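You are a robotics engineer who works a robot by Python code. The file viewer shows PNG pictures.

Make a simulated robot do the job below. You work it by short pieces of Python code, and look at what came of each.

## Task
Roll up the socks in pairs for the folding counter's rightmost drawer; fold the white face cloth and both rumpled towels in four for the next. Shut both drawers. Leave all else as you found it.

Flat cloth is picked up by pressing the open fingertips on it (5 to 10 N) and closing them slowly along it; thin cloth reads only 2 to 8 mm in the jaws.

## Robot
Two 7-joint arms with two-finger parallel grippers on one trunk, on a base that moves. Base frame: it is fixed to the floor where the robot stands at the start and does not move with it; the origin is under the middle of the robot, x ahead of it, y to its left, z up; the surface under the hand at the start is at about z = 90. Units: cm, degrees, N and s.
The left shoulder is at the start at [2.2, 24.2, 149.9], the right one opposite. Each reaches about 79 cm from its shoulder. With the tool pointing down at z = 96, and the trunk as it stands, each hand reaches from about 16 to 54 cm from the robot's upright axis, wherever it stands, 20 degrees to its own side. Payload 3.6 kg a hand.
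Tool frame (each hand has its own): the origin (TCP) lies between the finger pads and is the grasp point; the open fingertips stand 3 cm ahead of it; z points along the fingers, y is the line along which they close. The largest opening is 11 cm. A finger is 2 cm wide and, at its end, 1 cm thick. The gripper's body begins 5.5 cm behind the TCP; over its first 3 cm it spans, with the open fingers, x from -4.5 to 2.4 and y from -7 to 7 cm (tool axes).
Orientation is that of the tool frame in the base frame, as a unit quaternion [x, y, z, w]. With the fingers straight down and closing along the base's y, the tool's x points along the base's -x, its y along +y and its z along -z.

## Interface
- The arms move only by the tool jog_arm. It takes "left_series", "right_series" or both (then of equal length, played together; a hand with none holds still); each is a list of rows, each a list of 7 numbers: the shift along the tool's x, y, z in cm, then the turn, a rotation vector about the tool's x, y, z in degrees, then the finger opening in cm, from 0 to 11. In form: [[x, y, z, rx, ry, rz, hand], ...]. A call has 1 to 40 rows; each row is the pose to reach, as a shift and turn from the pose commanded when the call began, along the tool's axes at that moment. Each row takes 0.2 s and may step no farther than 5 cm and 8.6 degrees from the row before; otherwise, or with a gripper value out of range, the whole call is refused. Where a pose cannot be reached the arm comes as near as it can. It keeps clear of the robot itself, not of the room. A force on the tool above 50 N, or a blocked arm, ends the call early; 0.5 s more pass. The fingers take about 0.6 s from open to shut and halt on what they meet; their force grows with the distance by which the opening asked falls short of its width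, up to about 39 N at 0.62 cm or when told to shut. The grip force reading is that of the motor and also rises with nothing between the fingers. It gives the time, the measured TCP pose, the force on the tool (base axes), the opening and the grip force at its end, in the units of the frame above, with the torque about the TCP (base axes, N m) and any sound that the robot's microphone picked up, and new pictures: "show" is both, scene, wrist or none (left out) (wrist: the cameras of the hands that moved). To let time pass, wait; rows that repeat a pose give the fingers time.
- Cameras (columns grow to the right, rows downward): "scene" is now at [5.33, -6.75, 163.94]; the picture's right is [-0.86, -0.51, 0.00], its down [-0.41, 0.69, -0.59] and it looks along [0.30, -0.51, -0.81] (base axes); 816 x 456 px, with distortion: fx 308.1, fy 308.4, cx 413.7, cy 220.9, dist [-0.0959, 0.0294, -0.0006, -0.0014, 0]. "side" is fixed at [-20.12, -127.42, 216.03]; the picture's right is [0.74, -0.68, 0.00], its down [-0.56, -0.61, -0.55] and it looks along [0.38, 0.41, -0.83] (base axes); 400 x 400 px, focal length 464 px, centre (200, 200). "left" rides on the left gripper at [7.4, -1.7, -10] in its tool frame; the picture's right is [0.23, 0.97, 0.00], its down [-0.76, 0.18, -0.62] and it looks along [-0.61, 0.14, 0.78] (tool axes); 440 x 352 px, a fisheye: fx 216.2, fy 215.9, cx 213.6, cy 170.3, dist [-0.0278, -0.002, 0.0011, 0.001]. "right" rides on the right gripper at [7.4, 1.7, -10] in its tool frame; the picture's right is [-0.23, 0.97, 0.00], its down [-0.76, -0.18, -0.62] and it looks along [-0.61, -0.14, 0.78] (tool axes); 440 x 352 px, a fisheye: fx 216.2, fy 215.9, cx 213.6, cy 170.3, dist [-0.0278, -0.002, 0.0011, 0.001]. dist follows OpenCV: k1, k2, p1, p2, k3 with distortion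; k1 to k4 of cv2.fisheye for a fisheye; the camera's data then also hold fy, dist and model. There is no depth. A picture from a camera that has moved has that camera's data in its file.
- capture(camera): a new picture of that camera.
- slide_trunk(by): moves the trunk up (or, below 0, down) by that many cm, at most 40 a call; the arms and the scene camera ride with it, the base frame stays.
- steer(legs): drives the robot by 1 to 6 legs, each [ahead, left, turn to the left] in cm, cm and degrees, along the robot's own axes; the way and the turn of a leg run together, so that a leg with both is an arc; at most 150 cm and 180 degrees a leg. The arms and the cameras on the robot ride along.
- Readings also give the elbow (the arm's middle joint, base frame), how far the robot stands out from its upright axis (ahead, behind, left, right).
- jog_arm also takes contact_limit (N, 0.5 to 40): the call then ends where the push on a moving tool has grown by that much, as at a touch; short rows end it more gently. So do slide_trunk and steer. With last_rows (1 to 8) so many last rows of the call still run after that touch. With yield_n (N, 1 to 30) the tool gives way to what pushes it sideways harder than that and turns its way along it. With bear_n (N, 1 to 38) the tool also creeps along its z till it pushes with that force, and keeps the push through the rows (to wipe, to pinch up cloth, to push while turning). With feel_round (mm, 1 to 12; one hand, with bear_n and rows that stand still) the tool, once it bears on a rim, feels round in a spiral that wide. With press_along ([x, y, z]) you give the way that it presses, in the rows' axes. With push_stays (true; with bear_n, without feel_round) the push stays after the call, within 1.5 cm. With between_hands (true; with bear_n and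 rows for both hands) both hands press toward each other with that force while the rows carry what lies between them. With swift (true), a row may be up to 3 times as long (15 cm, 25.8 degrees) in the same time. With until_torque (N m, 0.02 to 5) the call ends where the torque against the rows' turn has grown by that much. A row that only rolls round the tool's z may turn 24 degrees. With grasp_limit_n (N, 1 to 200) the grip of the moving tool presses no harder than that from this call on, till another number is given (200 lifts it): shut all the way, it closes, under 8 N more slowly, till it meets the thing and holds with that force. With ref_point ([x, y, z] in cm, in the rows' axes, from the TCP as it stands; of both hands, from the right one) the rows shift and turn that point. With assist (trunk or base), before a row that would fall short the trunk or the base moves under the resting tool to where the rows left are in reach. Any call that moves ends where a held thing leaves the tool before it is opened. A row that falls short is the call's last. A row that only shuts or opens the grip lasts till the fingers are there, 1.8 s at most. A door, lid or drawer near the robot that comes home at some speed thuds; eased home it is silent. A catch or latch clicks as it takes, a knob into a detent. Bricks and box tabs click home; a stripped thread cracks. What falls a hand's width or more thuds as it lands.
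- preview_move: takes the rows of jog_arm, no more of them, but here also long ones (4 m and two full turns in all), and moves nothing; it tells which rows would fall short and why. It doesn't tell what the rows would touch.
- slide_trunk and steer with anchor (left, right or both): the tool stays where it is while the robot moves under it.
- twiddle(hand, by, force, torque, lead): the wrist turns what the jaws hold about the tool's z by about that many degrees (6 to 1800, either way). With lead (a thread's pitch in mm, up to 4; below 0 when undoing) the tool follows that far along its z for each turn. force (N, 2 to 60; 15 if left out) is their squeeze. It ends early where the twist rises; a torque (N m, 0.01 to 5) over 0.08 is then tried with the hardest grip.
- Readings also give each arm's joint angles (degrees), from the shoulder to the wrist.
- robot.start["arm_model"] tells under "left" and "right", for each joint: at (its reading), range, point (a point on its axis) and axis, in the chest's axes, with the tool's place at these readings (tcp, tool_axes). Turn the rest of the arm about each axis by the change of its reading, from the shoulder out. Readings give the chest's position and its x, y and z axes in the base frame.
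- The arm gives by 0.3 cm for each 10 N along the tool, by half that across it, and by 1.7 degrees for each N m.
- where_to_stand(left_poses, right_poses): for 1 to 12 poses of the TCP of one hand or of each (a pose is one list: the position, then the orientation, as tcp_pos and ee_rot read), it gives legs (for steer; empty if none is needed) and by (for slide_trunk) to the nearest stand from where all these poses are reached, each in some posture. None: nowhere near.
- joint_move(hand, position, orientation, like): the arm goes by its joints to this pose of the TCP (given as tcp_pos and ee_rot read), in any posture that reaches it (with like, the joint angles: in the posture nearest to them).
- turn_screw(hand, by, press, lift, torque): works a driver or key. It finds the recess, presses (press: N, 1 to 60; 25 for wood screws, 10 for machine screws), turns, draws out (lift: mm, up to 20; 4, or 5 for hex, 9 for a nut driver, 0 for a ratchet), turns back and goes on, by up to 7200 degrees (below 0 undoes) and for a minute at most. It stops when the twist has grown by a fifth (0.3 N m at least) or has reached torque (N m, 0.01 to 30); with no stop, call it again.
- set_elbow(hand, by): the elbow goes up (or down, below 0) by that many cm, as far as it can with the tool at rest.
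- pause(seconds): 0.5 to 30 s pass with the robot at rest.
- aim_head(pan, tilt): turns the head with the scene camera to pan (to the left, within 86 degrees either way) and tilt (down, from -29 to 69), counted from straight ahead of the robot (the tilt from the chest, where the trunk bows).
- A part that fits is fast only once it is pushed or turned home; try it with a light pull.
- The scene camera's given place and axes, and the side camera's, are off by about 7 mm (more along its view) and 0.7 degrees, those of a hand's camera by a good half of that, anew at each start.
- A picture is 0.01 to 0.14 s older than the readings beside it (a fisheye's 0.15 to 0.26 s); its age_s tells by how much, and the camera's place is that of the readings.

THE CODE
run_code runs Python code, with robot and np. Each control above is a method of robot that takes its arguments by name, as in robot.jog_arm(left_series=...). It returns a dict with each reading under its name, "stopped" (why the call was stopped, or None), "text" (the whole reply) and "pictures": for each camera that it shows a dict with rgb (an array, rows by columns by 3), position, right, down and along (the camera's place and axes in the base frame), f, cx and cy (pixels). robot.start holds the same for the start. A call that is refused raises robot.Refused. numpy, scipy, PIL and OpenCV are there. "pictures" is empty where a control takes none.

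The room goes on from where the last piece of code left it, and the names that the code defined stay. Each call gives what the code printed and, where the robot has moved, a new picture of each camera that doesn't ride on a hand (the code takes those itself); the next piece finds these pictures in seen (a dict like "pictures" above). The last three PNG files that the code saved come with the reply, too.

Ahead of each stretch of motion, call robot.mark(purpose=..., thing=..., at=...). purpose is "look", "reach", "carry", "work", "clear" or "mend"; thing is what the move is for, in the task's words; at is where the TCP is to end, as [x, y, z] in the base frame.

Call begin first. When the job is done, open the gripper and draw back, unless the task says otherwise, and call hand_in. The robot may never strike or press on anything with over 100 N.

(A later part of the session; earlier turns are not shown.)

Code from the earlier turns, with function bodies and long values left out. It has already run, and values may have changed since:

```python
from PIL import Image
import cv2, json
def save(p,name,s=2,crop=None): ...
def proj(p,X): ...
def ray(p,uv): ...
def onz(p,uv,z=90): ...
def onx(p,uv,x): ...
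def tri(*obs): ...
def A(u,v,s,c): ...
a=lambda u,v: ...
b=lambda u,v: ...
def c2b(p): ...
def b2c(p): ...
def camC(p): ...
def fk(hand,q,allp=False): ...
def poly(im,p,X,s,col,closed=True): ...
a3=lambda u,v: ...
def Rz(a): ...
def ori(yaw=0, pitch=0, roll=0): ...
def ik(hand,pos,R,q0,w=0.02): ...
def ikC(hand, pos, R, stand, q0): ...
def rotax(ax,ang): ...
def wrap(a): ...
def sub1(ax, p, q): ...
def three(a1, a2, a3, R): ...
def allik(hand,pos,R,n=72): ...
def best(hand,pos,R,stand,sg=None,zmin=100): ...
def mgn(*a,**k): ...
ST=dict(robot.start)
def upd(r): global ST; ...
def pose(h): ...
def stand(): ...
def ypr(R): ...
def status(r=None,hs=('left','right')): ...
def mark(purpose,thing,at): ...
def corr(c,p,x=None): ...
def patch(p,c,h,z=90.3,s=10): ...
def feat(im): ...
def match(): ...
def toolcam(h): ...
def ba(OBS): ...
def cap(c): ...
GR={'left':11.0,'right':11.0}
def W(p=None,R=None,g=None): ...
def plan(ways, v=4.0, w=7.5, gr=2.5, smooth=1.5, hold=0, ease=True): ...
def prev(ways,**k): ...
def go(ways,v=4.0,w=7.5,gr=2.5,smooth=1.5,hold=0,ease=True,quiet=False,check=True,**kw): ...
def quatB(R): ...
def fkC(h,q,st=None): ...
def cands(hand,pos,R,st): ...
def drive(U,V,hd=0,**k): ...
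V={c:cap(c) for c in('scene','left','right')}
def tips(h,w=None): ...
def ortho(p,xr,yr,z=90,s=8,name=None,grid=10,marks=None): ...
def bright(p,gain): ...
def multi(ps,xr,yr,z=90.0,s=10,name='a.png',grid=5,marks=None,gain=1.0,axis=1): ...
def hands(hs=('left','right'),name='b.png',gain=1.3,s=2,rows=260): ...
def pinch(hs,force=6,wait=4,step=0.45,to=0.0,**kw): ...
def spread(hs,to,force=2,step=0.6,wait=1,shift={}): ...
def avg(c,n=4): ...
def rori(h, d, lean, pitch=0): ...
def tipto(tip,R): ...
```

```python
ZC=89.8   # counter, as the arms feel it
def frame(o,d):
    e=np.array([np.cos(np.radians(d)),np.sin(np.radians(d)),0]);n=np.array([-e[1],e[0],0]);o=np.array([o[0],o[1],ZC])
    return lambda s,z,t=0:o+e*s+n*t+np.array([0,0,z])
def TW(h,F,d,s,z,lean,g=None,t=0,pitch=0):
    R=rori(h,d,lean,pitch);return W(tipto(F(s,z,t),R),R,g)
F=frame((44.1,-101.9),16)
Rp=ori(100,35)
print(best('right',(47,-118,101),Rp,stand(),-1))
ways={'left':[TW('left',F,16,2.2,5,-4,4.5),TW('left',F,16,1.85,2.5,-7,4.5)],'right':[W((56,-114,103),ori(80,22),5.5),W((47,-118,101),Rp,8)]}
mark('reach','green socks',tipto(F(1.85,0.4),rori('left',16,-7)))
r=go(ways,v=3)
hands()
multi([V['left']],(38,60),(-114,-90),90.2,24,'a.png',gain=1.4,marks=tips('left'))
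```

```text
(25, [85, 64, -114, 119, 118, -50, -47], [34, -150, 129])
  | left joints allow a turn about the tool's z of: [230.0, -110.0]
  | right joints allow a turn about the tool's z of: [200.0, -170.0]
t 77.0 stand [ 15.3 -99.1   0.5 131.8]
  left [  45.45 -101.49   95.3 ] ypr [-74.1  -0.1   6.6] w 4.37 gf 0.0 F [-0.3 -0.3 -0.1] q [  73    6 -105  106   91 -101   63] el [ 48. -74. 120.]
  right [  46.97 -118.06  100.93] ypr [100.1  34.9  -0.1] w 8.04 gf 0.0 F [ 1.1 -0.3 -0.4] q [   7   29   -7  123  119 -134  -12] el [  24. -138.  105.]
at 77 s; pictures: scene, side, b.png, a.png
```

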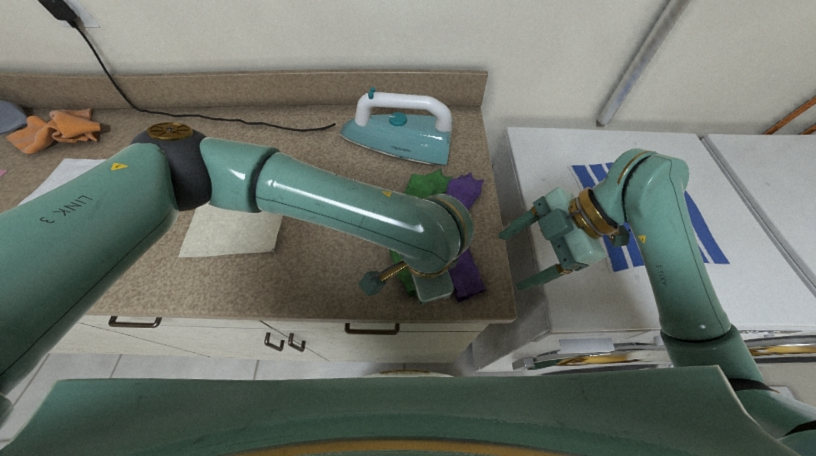

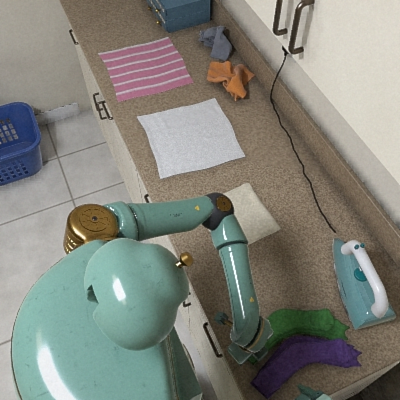

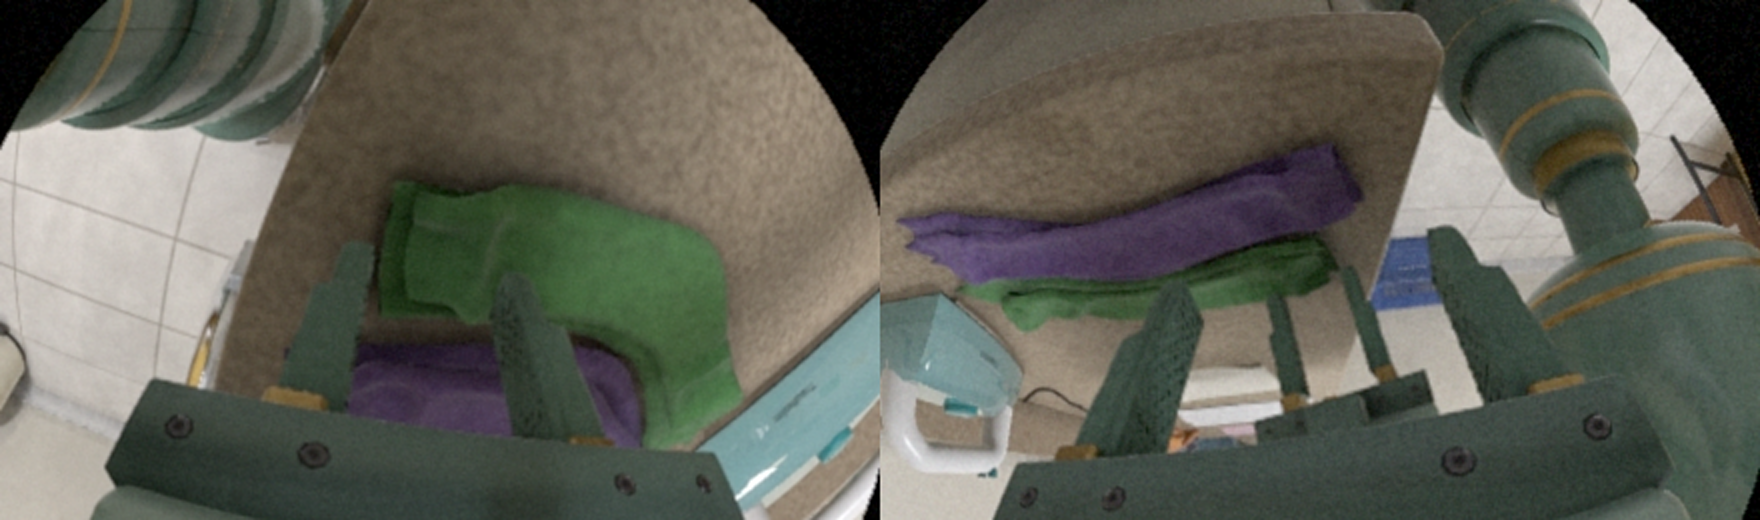

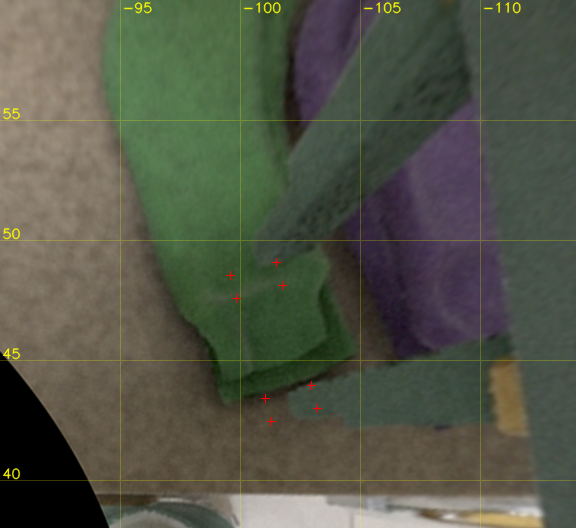

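```python
F=frame((44.25,-102.0),19)
r=go({'left':[TW('left',F,19,1.9,1.0,-6,4.5)]},v=1.2,quiet=True)
r=pinch(['left'],force=6,wait=3,step=0.5)
def side(h='right',name='c.png',crop=(100,70,300,230),s=6,gain=1.6):
    V[h]=avg(h,3);im=bright(V[h],gain)['rgb'][crop[1]:crop[3],crop[0]:crop[2]][::-1,::-1];save(np.ascontiguousarray(im),name,s)
def two(h,o,c,name='a.png',gain=1.6):
    # working hand's close-up and the other hand's side view of point c
    ims=[]
    for hh,half,s in((h,(110,85),4),(o,(55,42.5),8)):
        p=avg(hh,3);V[hh]=p;uv=proj(p,c)[0]
        im=cv2.getRectSubPix(bright(p,gain)['rgb'],(int(2*half[0]),int(2*half[1])),(float(uv[0]),float(uv[1])))
        ims.append(cv2.resize(np.ascontiguousarray(im[::-1,::-1]),None,fx=s,fy=s,interpolation=cv2.INTER_CUBIC))
    Image.fromarray(np.concatenate(ims,1)).save(name)
two('left','right',F(4,2))
```

```text
| left_mean force: [0.39, -0.55, 5.67]
  | right_mean force: [0.93, -0.48, -0.48]
  | left joints allow a turn about the tool's z of: [230.0, -110.0]
t 86.5 stand [ 15.3 -99.1   0.5 131.8]
  left [  45.97 -101.45   93.12] ypr [-71.4   0.2   6.2] w 0.67 gf 18.7 F [ 0.7 -0.7  6.4] q [  70    6 -106  103   88  -98   62] el [ 47. -74. 119.]
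at 87 s; pictures: scene, side, a.png
```

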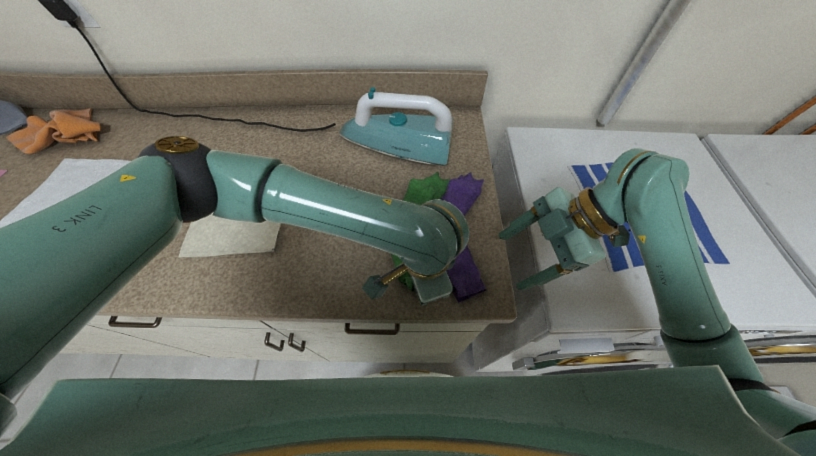

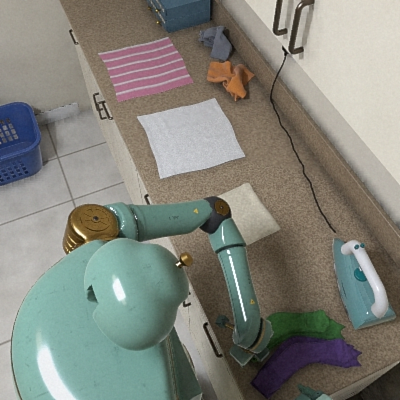

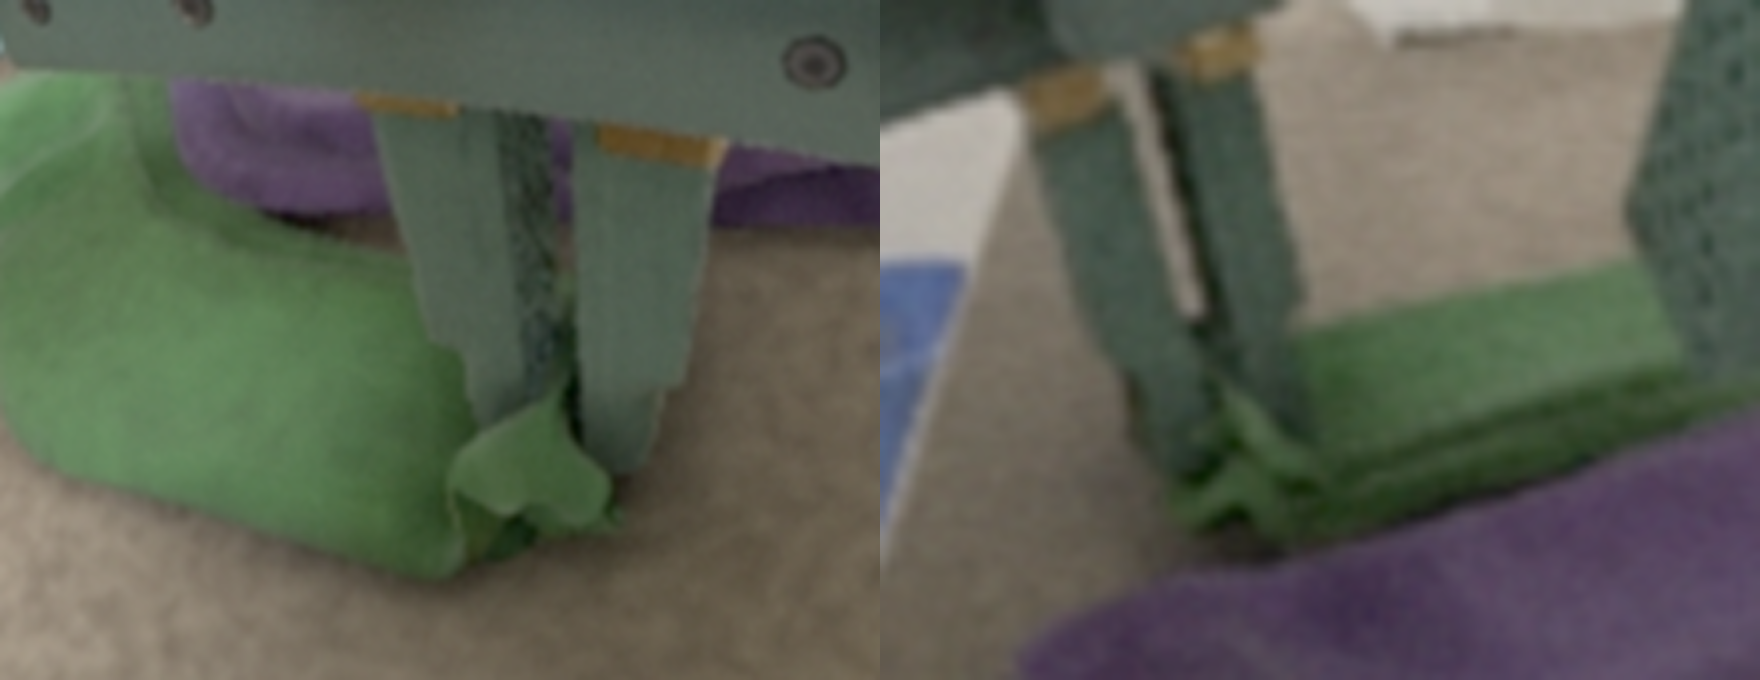

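```python
mark('work','green socks',tipto(F(7,1.7),rori('left',19,48)))
ways={'left':[TW('left',F,19,2.3,2.8,5),TW('left',F,19,4.2,4.0,24),TW('left',F,19,6.3,3.4,40),TW('left',F,19,7.0,1.9,48)]}
prev(ways)
r=go(ways,v=1.3)
two('left','right',F(7,2))
```

```text
9 rows: every row is in reach
  | left joints allow a turn about the tool's z of: [210.0, -170.0]
t 89.1 stand [ 15.3 -99.1   0.5 131.8]
  left [ 52.87 -99.01  93.51] ypr [-70.7  -0.2 -48. ] w 0.53 gf 38.9 F [ 2.7 -0.4 -1.6] q [  64    3  -87   48  148 -114    9] el [ 46. -76. 116.]
at 89 s; pictures: scene, side, a.png
```

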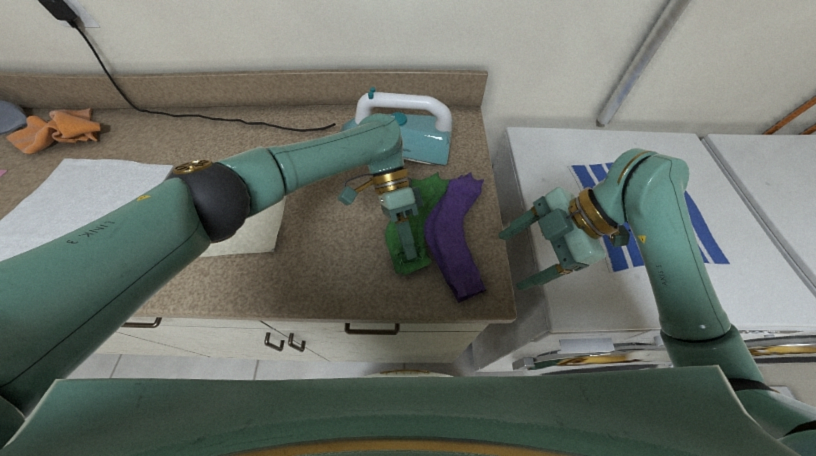

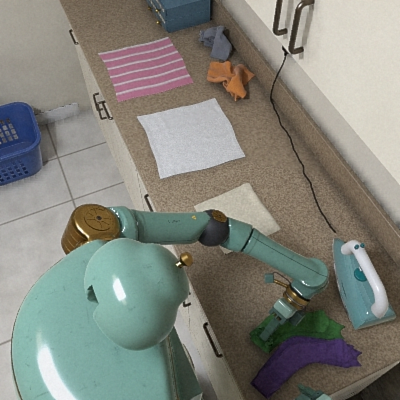

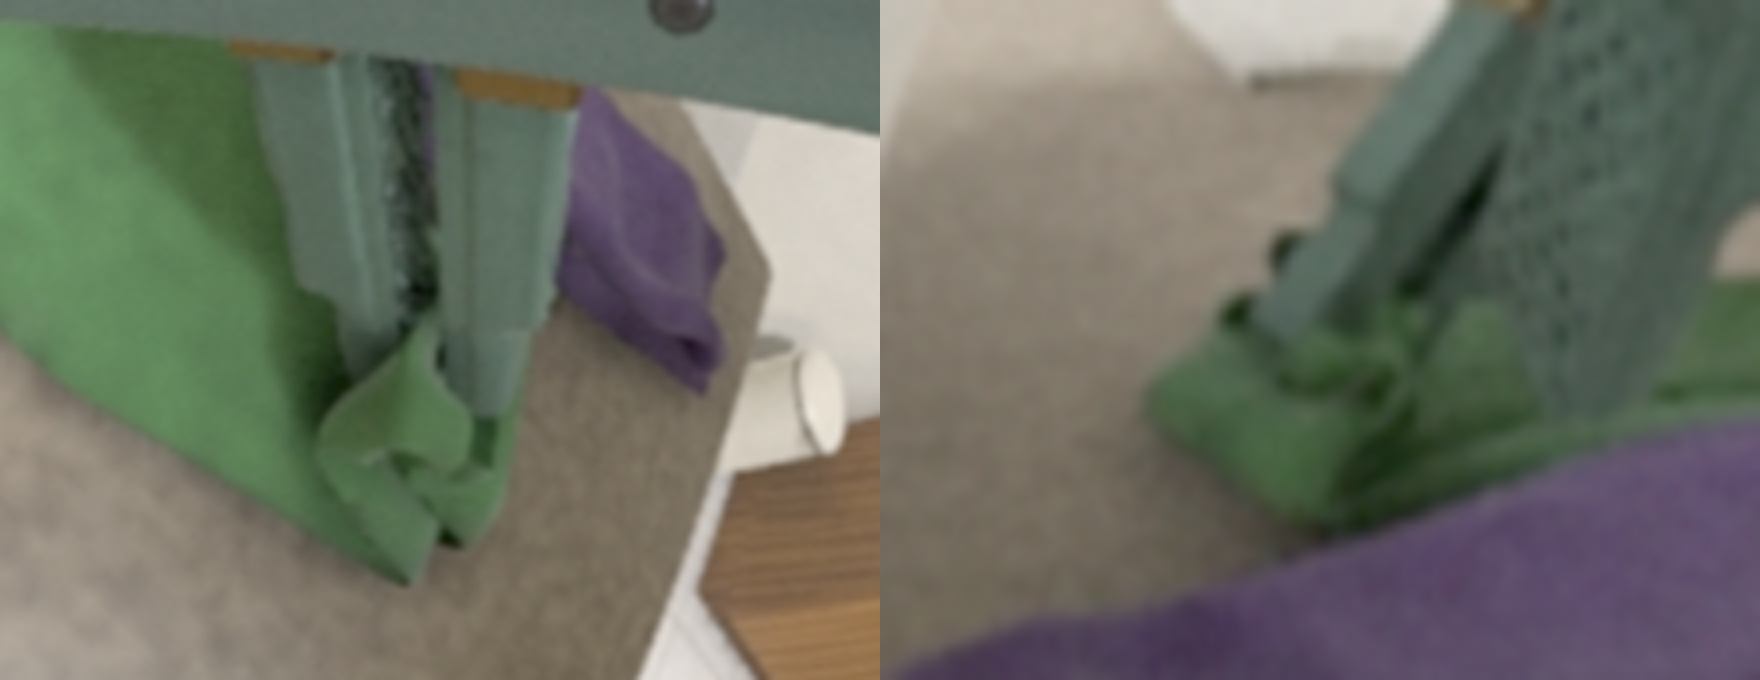

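```python
def rel(h,F,d,s,z,lean,w0,w1):
    # open with the lower (front) finger at rest
    k=(w1-w0)/2;return s-k*np.cos(np.radians(lean)),z+k*np.sin(np.radians(lean))
s1,z1=rel('left',F,19,7.0,1.8,48,0.5,2.0)
r=go({'left':[TW('left',F,19,s1,z1,48,2.0)]},gr=0.7,hold=1,quiet=True)
ways={'left':[TW('left',F,19,s1+2.2,z1+0.7,47),TW('left',F,19,s1+3.8,z1+3,36),TW('left',F,19,s1+1,z1+4.5,5,4.5)]}
r=go(ways,v=1.6)
two('left','right',F(7,2))
multi([V['left'],cap('scene')],(40,64),(-112,-88),91,24,'b.png',gain=1.5)
```

```text
| left joints allow a turn about the tool's z of: [230.0, -160.0]
t 93.6 stand [ 15.3 -99.1   0.5 131.8]
  left [ 51.53 -99.45  99.62] ypr [-70.9   0.1  -4.9] w 4.59 gf 0.1 F [ 0.3 -0.1 -0.2] q [ 78  12 -96  98 108 -97  45] el [ 49. -71. 123.]
at 94 s; pictures: scene, side, a.png, b.png
```

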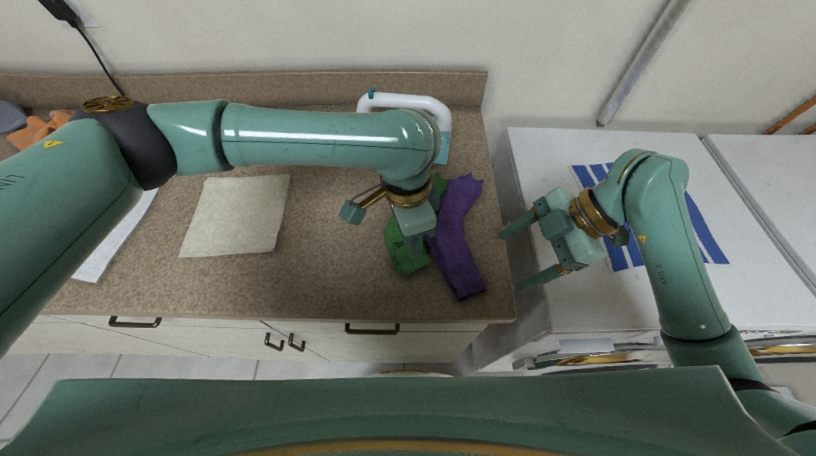

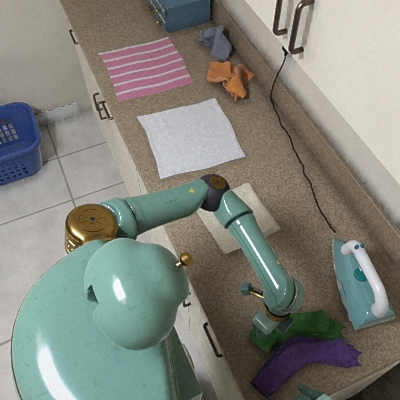

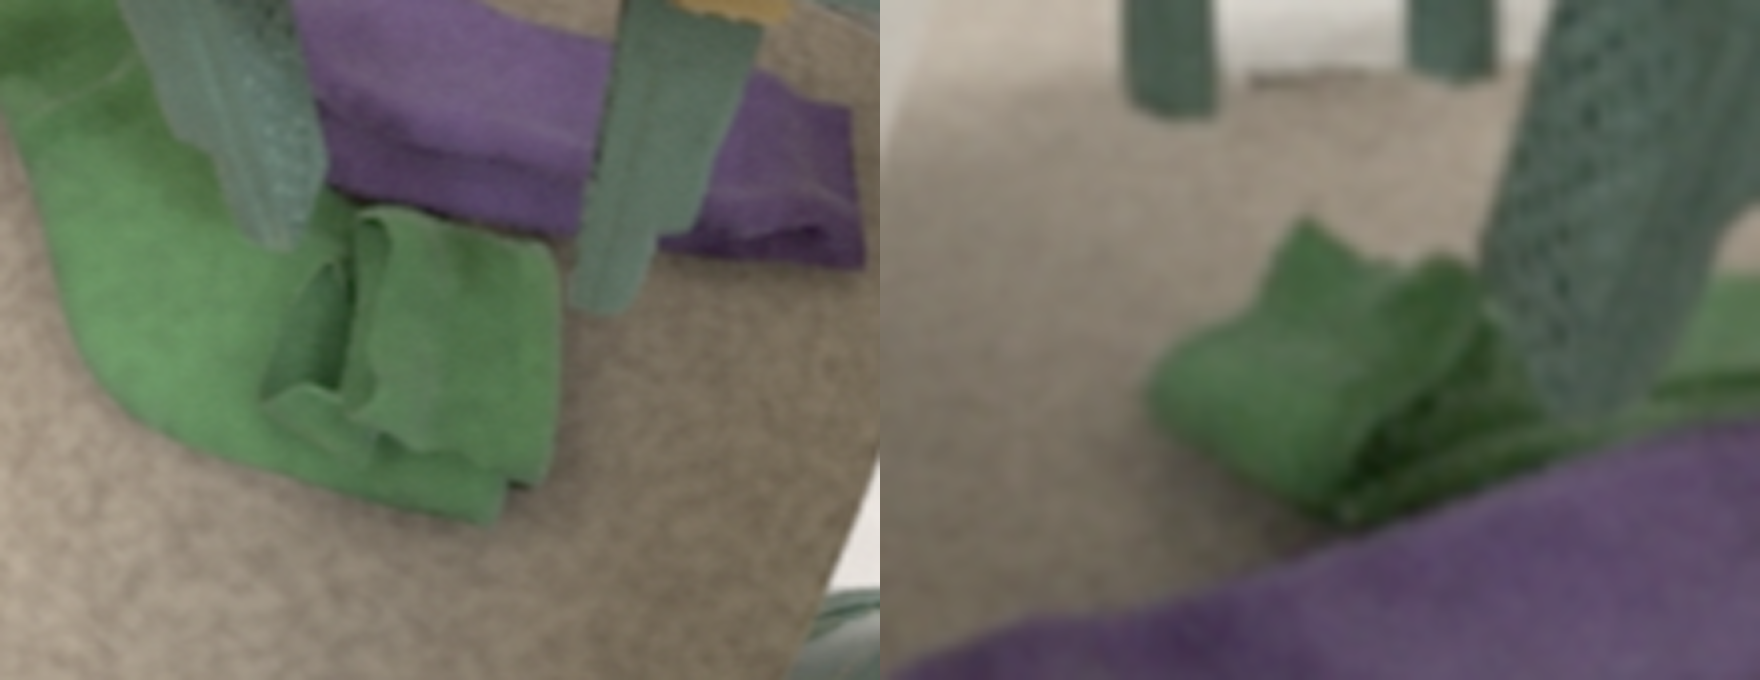

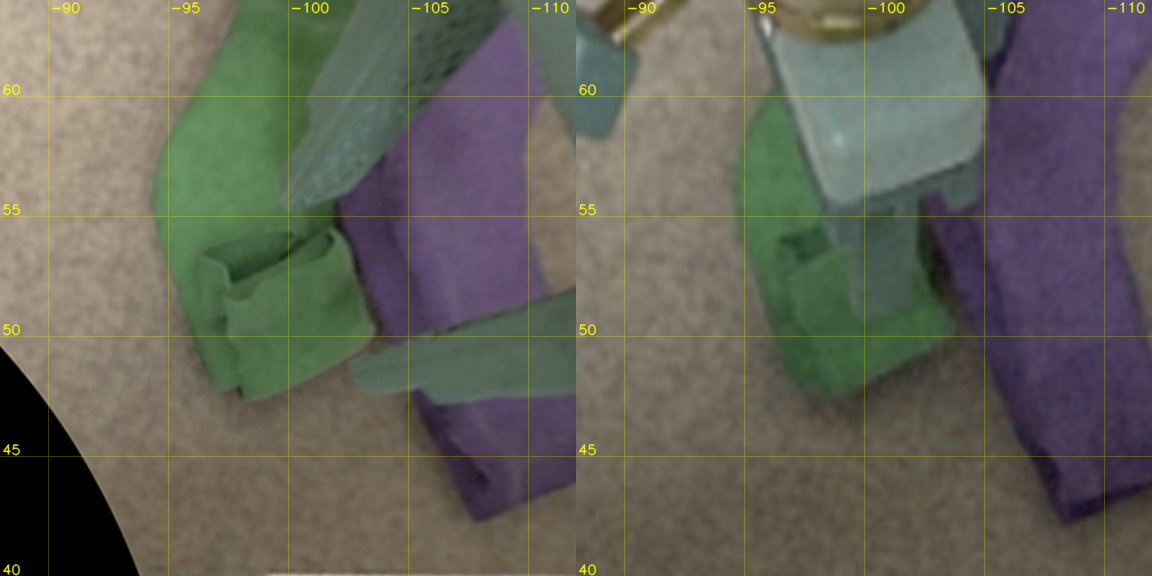

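```python
F=frame((48.6,-100.5),25)
def lowfix(s_rear,lean,w,z0=0.0):
    # centre of the tips when the rear pad edge is at s_rear and that finger stands on z0 (lean<=0)
    a_=np.radians(-lean);return s_rear+w/2*np.cos(a_),z0+(w/2+0.9)*np.sin(a_)
s0,z0=lowfix(-0.5,-22,3.8)
mark('reach','green socks',tipto(F(s0,z0),rori('left',25,-22)))
r=go({'left':[TW('left',F,25,s0-0.6,z0+3,-20,3.8),TW('left',F,25,s0,z0+0.35,-22,3.8)]},v=1.5)
two('left','right',F(3,2))
```

```text
| left joints allow a turn about the tool's z of: [250.0, -90.0]
t 95.5 stand [ 15.3 -99.1   0.5 131.8]
  left [  48.74 -100.42   93.98] ypr [-65.2  -0.3  21.8] w 3.89 gf 0.0 F [-0.6 -0.5  0.3] q [  77    0 -114  103   86 -105   80] el [ 49. -77. 122.]
at 96 s; pictures: scene, side, a.png
```

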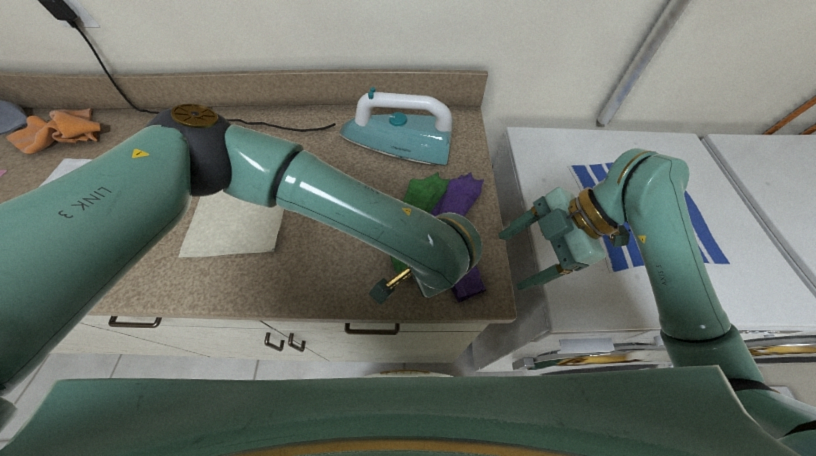

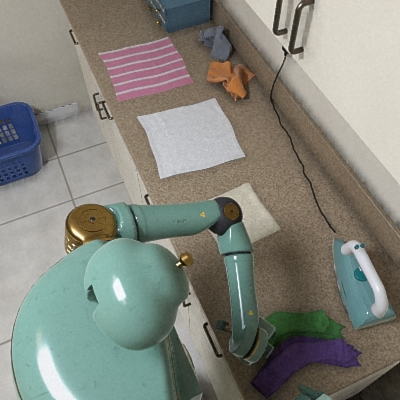

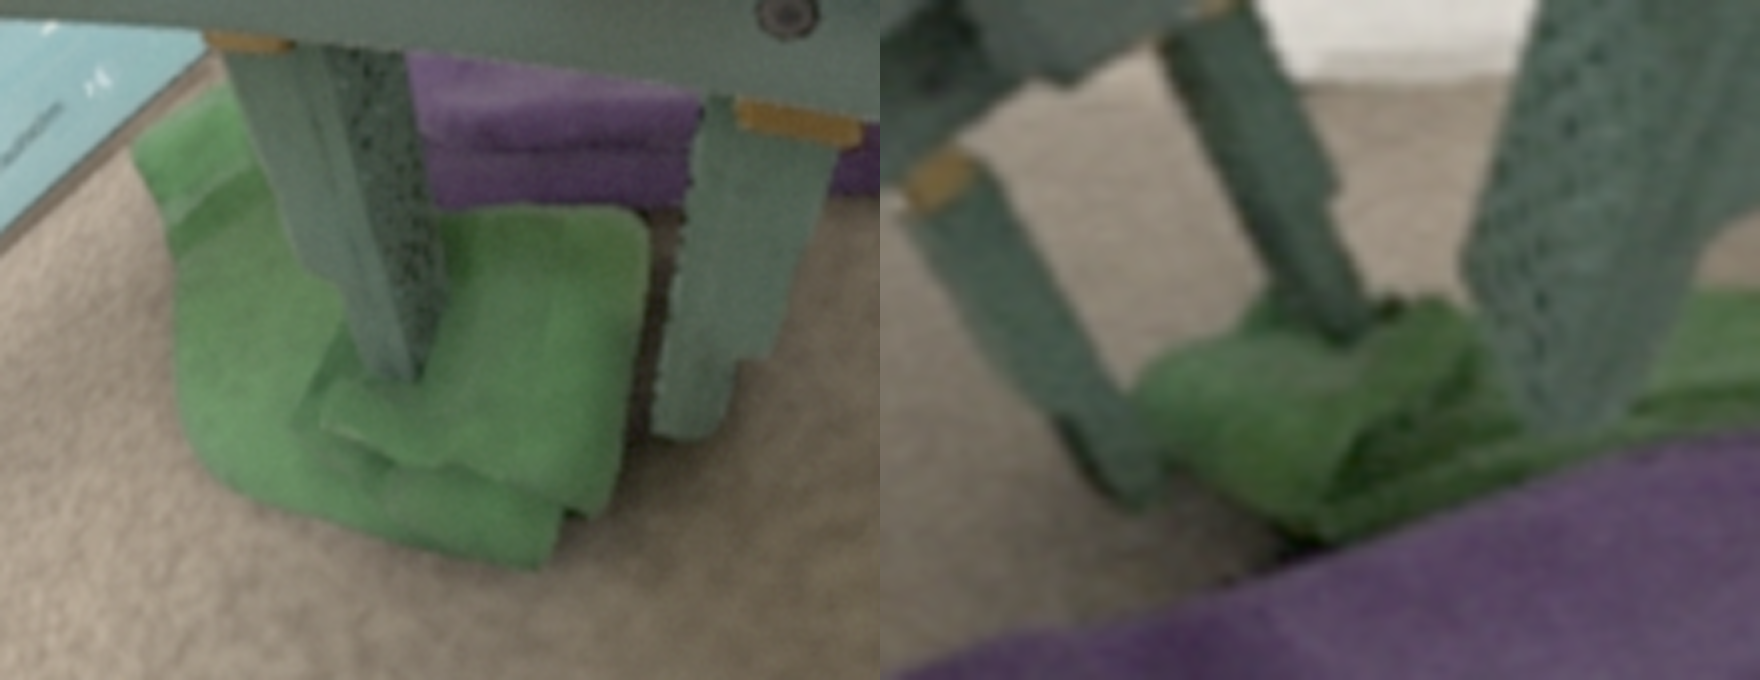

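```python
def scoop(h,F,d,lean,w0,w1,sr0,sr1,z0=0.08,n=7):
    ws=[]
    for k in np.linspace(0,1,n+1):
        w=w0+(w1-w0)*k;s_,z_=lowfix(sr0+(sr1-sr0)*k,lean,w,z0);ws.append(TW(h,F,d,s_,z_,lean,w))
    out,ab=plan({h:ws},v=0.6,gr=0.45,smooth=0,ease=False)
    rows=out[h+'_series'];rows+=[rows[-1][:6]+[max(w1-0.5,0)],rows[-1][:6]+[0.0],rows[-1][:6]+[0.0]]
    r=upd(robot.jog_arm(**out));GR[h]=0.0;status(r,[h]);return s_,z_
s2,z2=scoop('left',F,25,-22,3.8,1.3,-0.5,1.2)
two('left','right',F(3,2))
```

```text
| left_mean force: [-0.81, 0.55, 4.24]
  | right_mean force: [1.0, -0.27, -0.35]
  | left joints allow a turn about the tool's z of: [250.0, -90.0]
t 102.5 stand [ 15.3 -99.1   0.5 131.8]
  left [  49.16 -100.28   93.33] ypr [-64.8   0.2  22.3] w 0.76 gf 8.6 F [-1.   0.3  4.1] q [  77    0 -115  102   84 -104   80] el [ 48. -77. 122.]
at 103 s; pictures: scene, side, a.png
```

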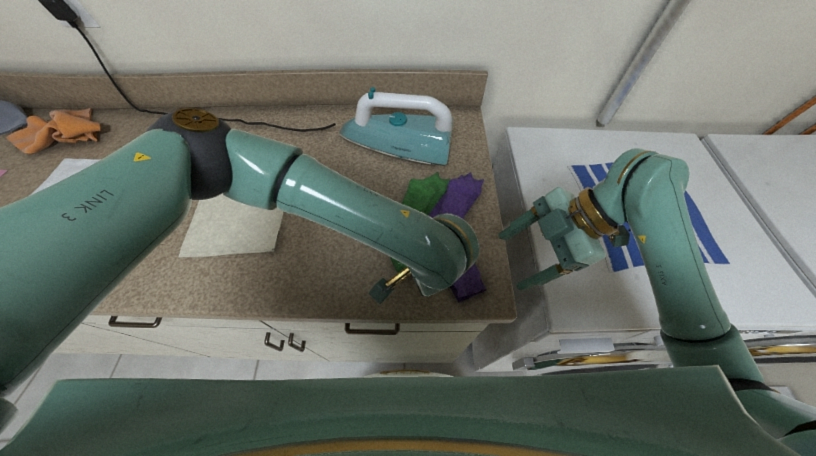

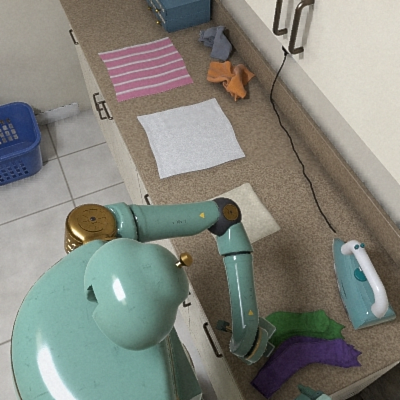

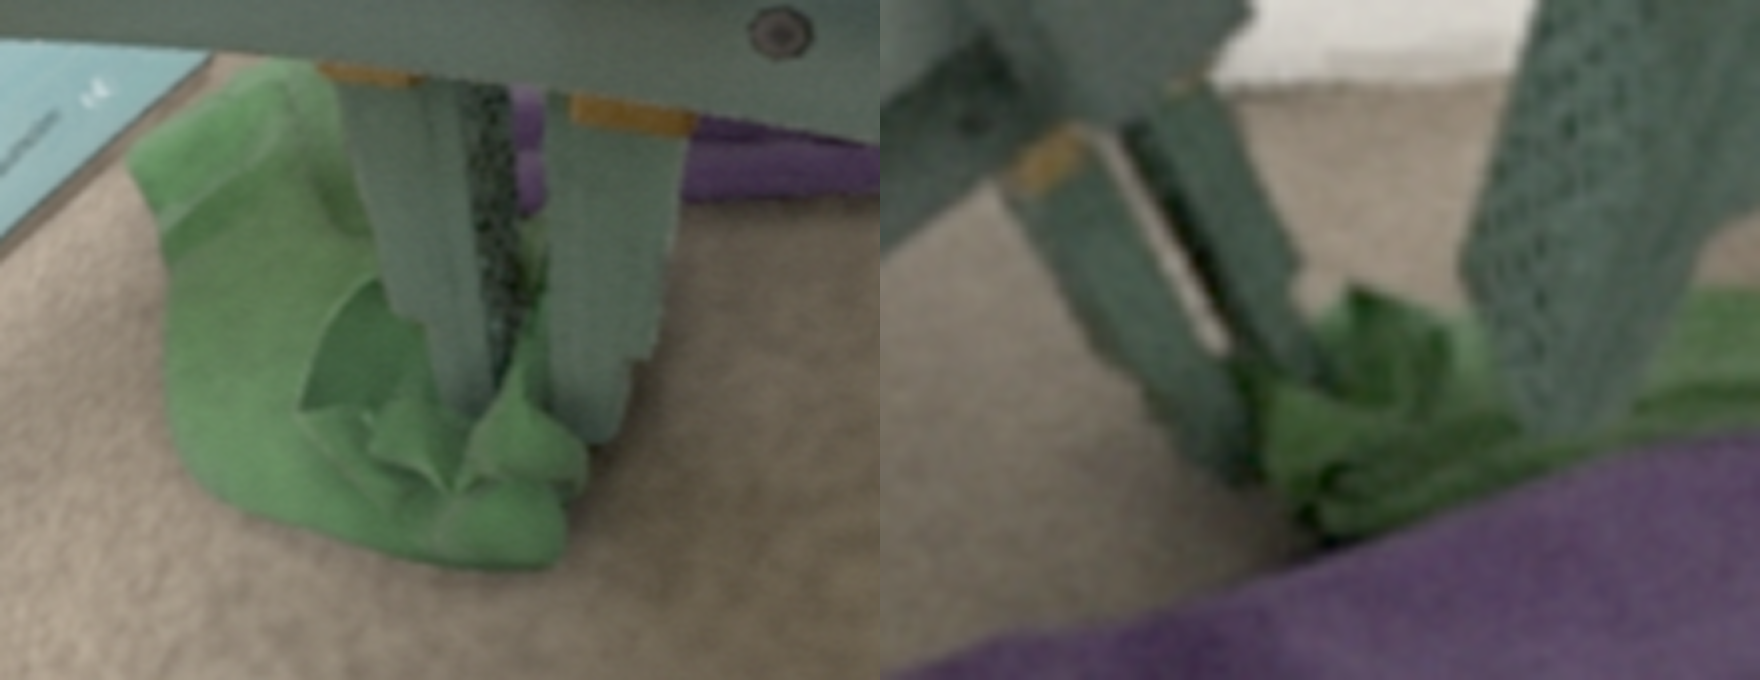

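```python
def PW(h,U,V_,z,d,lean,g=None,pitch=0):
    R=rori(h,d,lean,pitch);return W(tipto((U,V_,ZC+z),R),R,g)
ways={'left':[PW('left',47.4,-97.8,4.0,18,0),PW('left',49.5,-96.9,4.3,10,24),PW('left',51.3,-96.6,3.3,4,41),PW('left',51.7,-96.6,2.0,2,47)]}
r=prev(ways)
if 'every row' in r['text']:
    mark('work','green socks',ways['left'][-1][0])
    r=go(ways,v=1.3)
    two('left','right',(51,-96.6,92))
```

```text
12 rows: every row is in reach
  | left joints allow a turn about the tool's z of: [190.0, -180.0]
t 105.7 stand [ 15.3 -99.1   0.5 131.9]
  left [ 53.93 -96.49  93.75] ypr [-88.3   0.5 -47.3] w 0.7 gf 6.0 F [ 2.6 -0.8 -1. ] q [  67   -5  -93   35  154 -130   -1] el [ 46. -80. 118.]
at 106 s; pictures: scene, side, a.png
```

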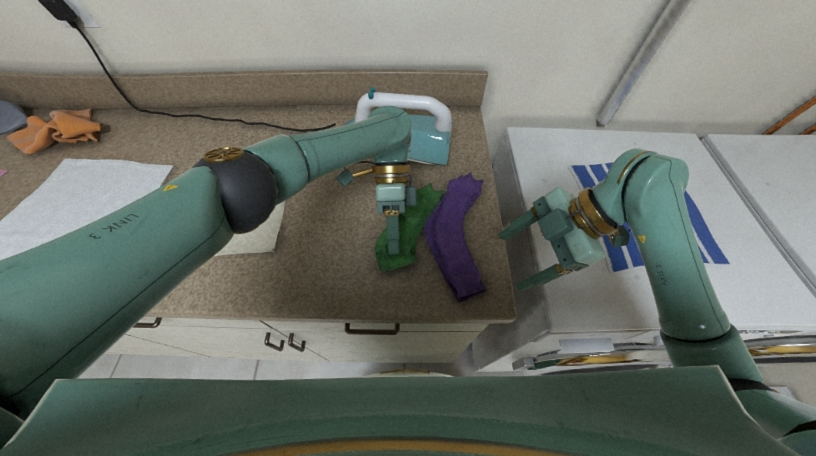

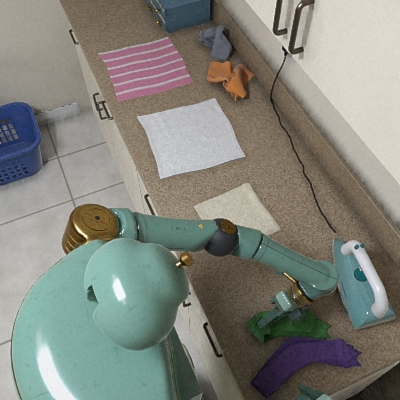

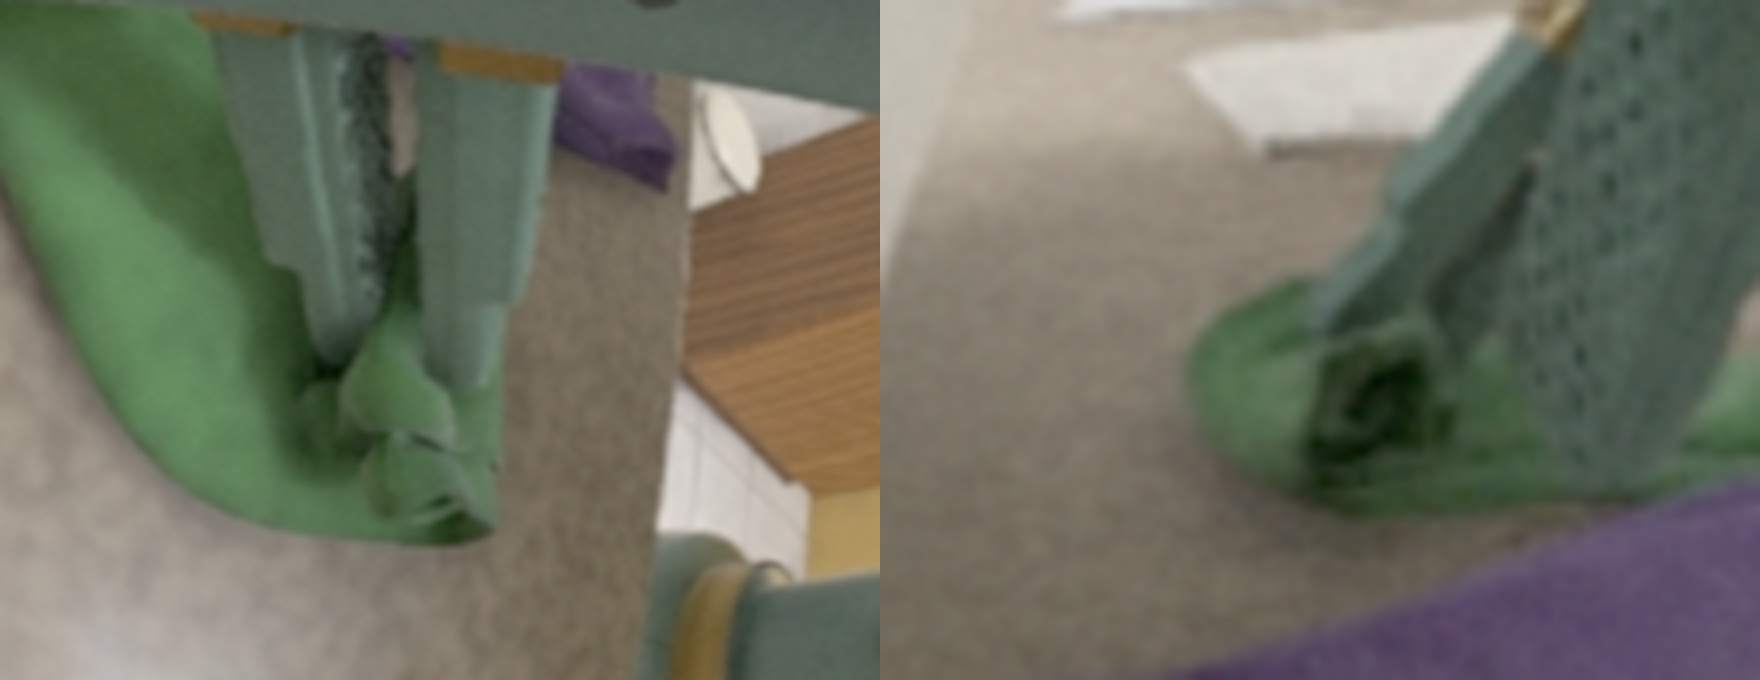

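```python
r=go({'left':[PW('left',52.1,-96.6,1.9,2,47),PW('left',51.7,-96.6,2.4,2,47,2.0)]},gr=0.7,v=0.6,hold=1,quiet=True)
ways={'left':[PW('left',53.7,-96.5,3.3,2,42),PW('left',54.8,-96.5,5.8,1,30),PW('left',52,-96.6,7.5,-3,3,5)]}
r=prev(ways)
r=go(ways,v=1.6)
two('left','right',(51,-96.6,92))
multi([V['left'],cap('scene')],(42,74),(-110,-86),91,22,'b.png',gain=1.5)
```

```text
8 rows: every row is in reach
  | left joints allow a turn about the tool's z of: [210.0, -150.0]
t 109.3 stand [ 15.3 -99.1   0.5 131.8]
  left [ 52.16 -96.59 100.34] ypr [-92.8   0.1  -2.9] w 5.04 gf 0.1 F [ 0.2 -0.3 -0.1] q [  74   17  -90  102  107 -107   26] el [ 48. -68. 121.]
at 109 s; pictures: scene, side, a.png, b.png
```

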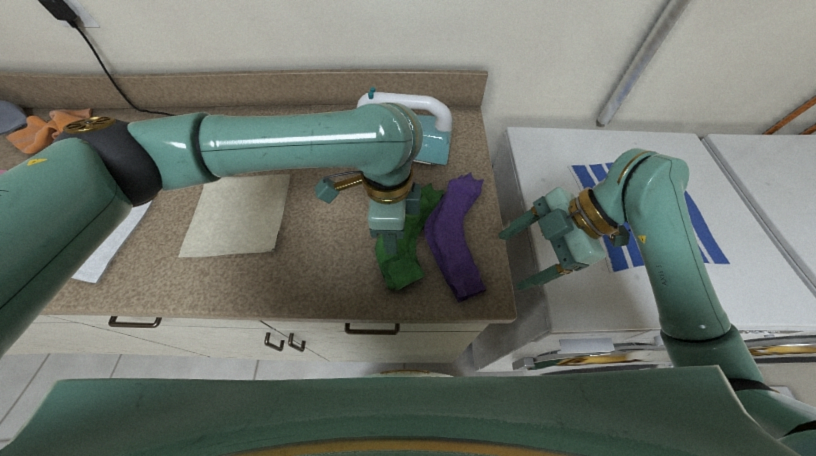

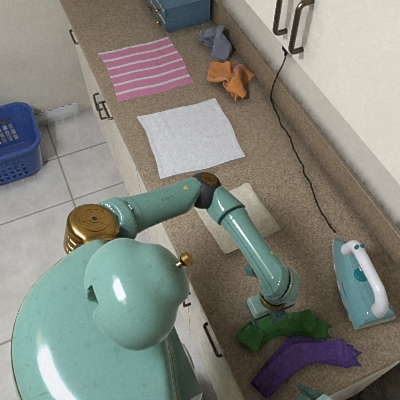

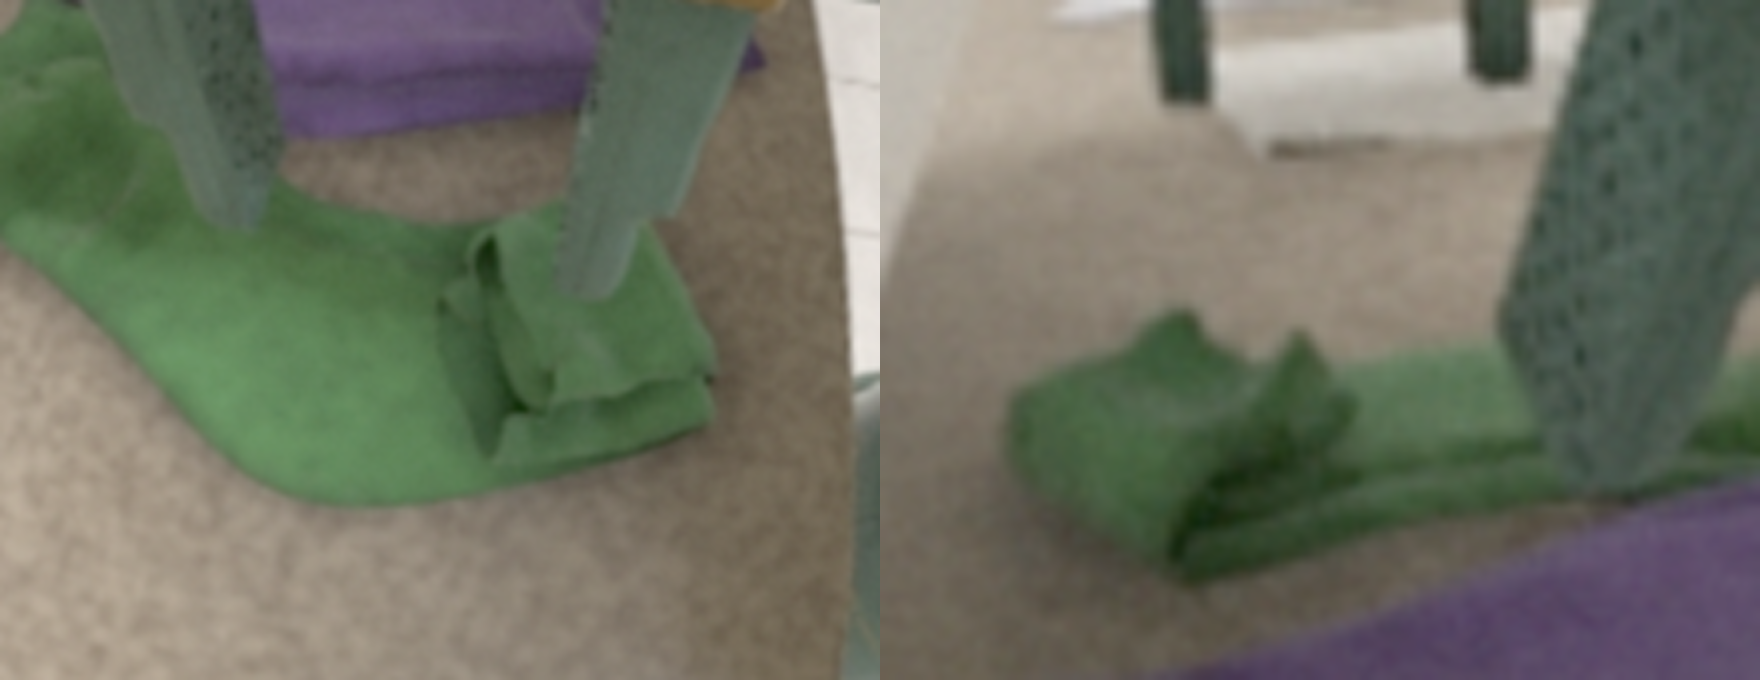

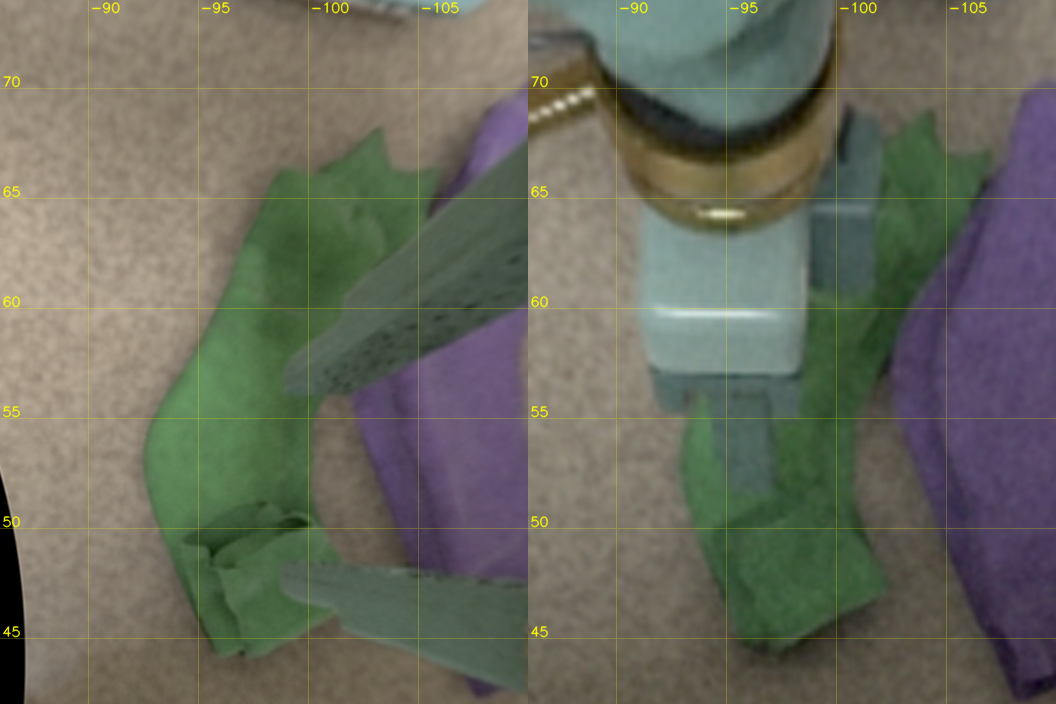

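```python
ZC=89.85
F=frame((45.7,-99.1),25)
s0,z0=lowfix(-0.5,-22,3.8)
mark('mend','green socks',tipto(F(s0,z0),rori('left',25,-22)))
r=go({'left':[TW('left',F,25,s0-0.4,z0+3,-20,3.8),TW('left',F,25,s0,z0+0.3,-22,3.8)]},v=1.8,quiet=True)
s2,z2=scoop('left',F,25,-22,3.8,1.3,-0.5,1.2,z0=0.05)
two('left','right',F(3,2),name='b.png')
if ST['left_grip_width']>0.45:
    ways={'left':[PW('left',44.2,-97.8,4.4,20,-2),PW('left',47.5,-96.8,5.2,12,22),PW('left',50.6,-96.4,3.8,5,41),PW('left',51.7,-96.4,2.0,3,47)]}
    mark('work','green socks',ways['left'][-1][0])
    r=go(ways,v=1.3)
    two('left','right',(51,-96.6,92))
```

```text
| left_mean force: [-0.24, 0.33, 2.24]
  | right_mean force: [1.01, -0.3, -0.26]
  | left joints allow a turn about the tool's z of: [260.0, -90.0]
t 118.3 stand [ 15.3 -99.1   0.5 131.8]
  left [ 46.29 -98.79  93.37] ypr [-65.2   0.   22.2] w 0.84 gf 5.8 F [-0.3  0.3  2.3] q [  71    4 -112  108   84 -114   85] el [ 48. -75. 119.]
  | left joints allow a turn about the tool's z of: [200.0, -170.0]
t 121.6 stand [ 15.3 -99.1   0.5 131.9]
  left [ 53.85 -96.27  93.81] ypr [-86.9   0.3 -47.4] w 0.81 gf 4.4 F [ 2.7 -0.8 -1.7] q [  66   -3  -90   37  153 -130    1] el [ 46. -79. 118.]
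at 122 s; pictures: scene, side, b.png, a.png
```

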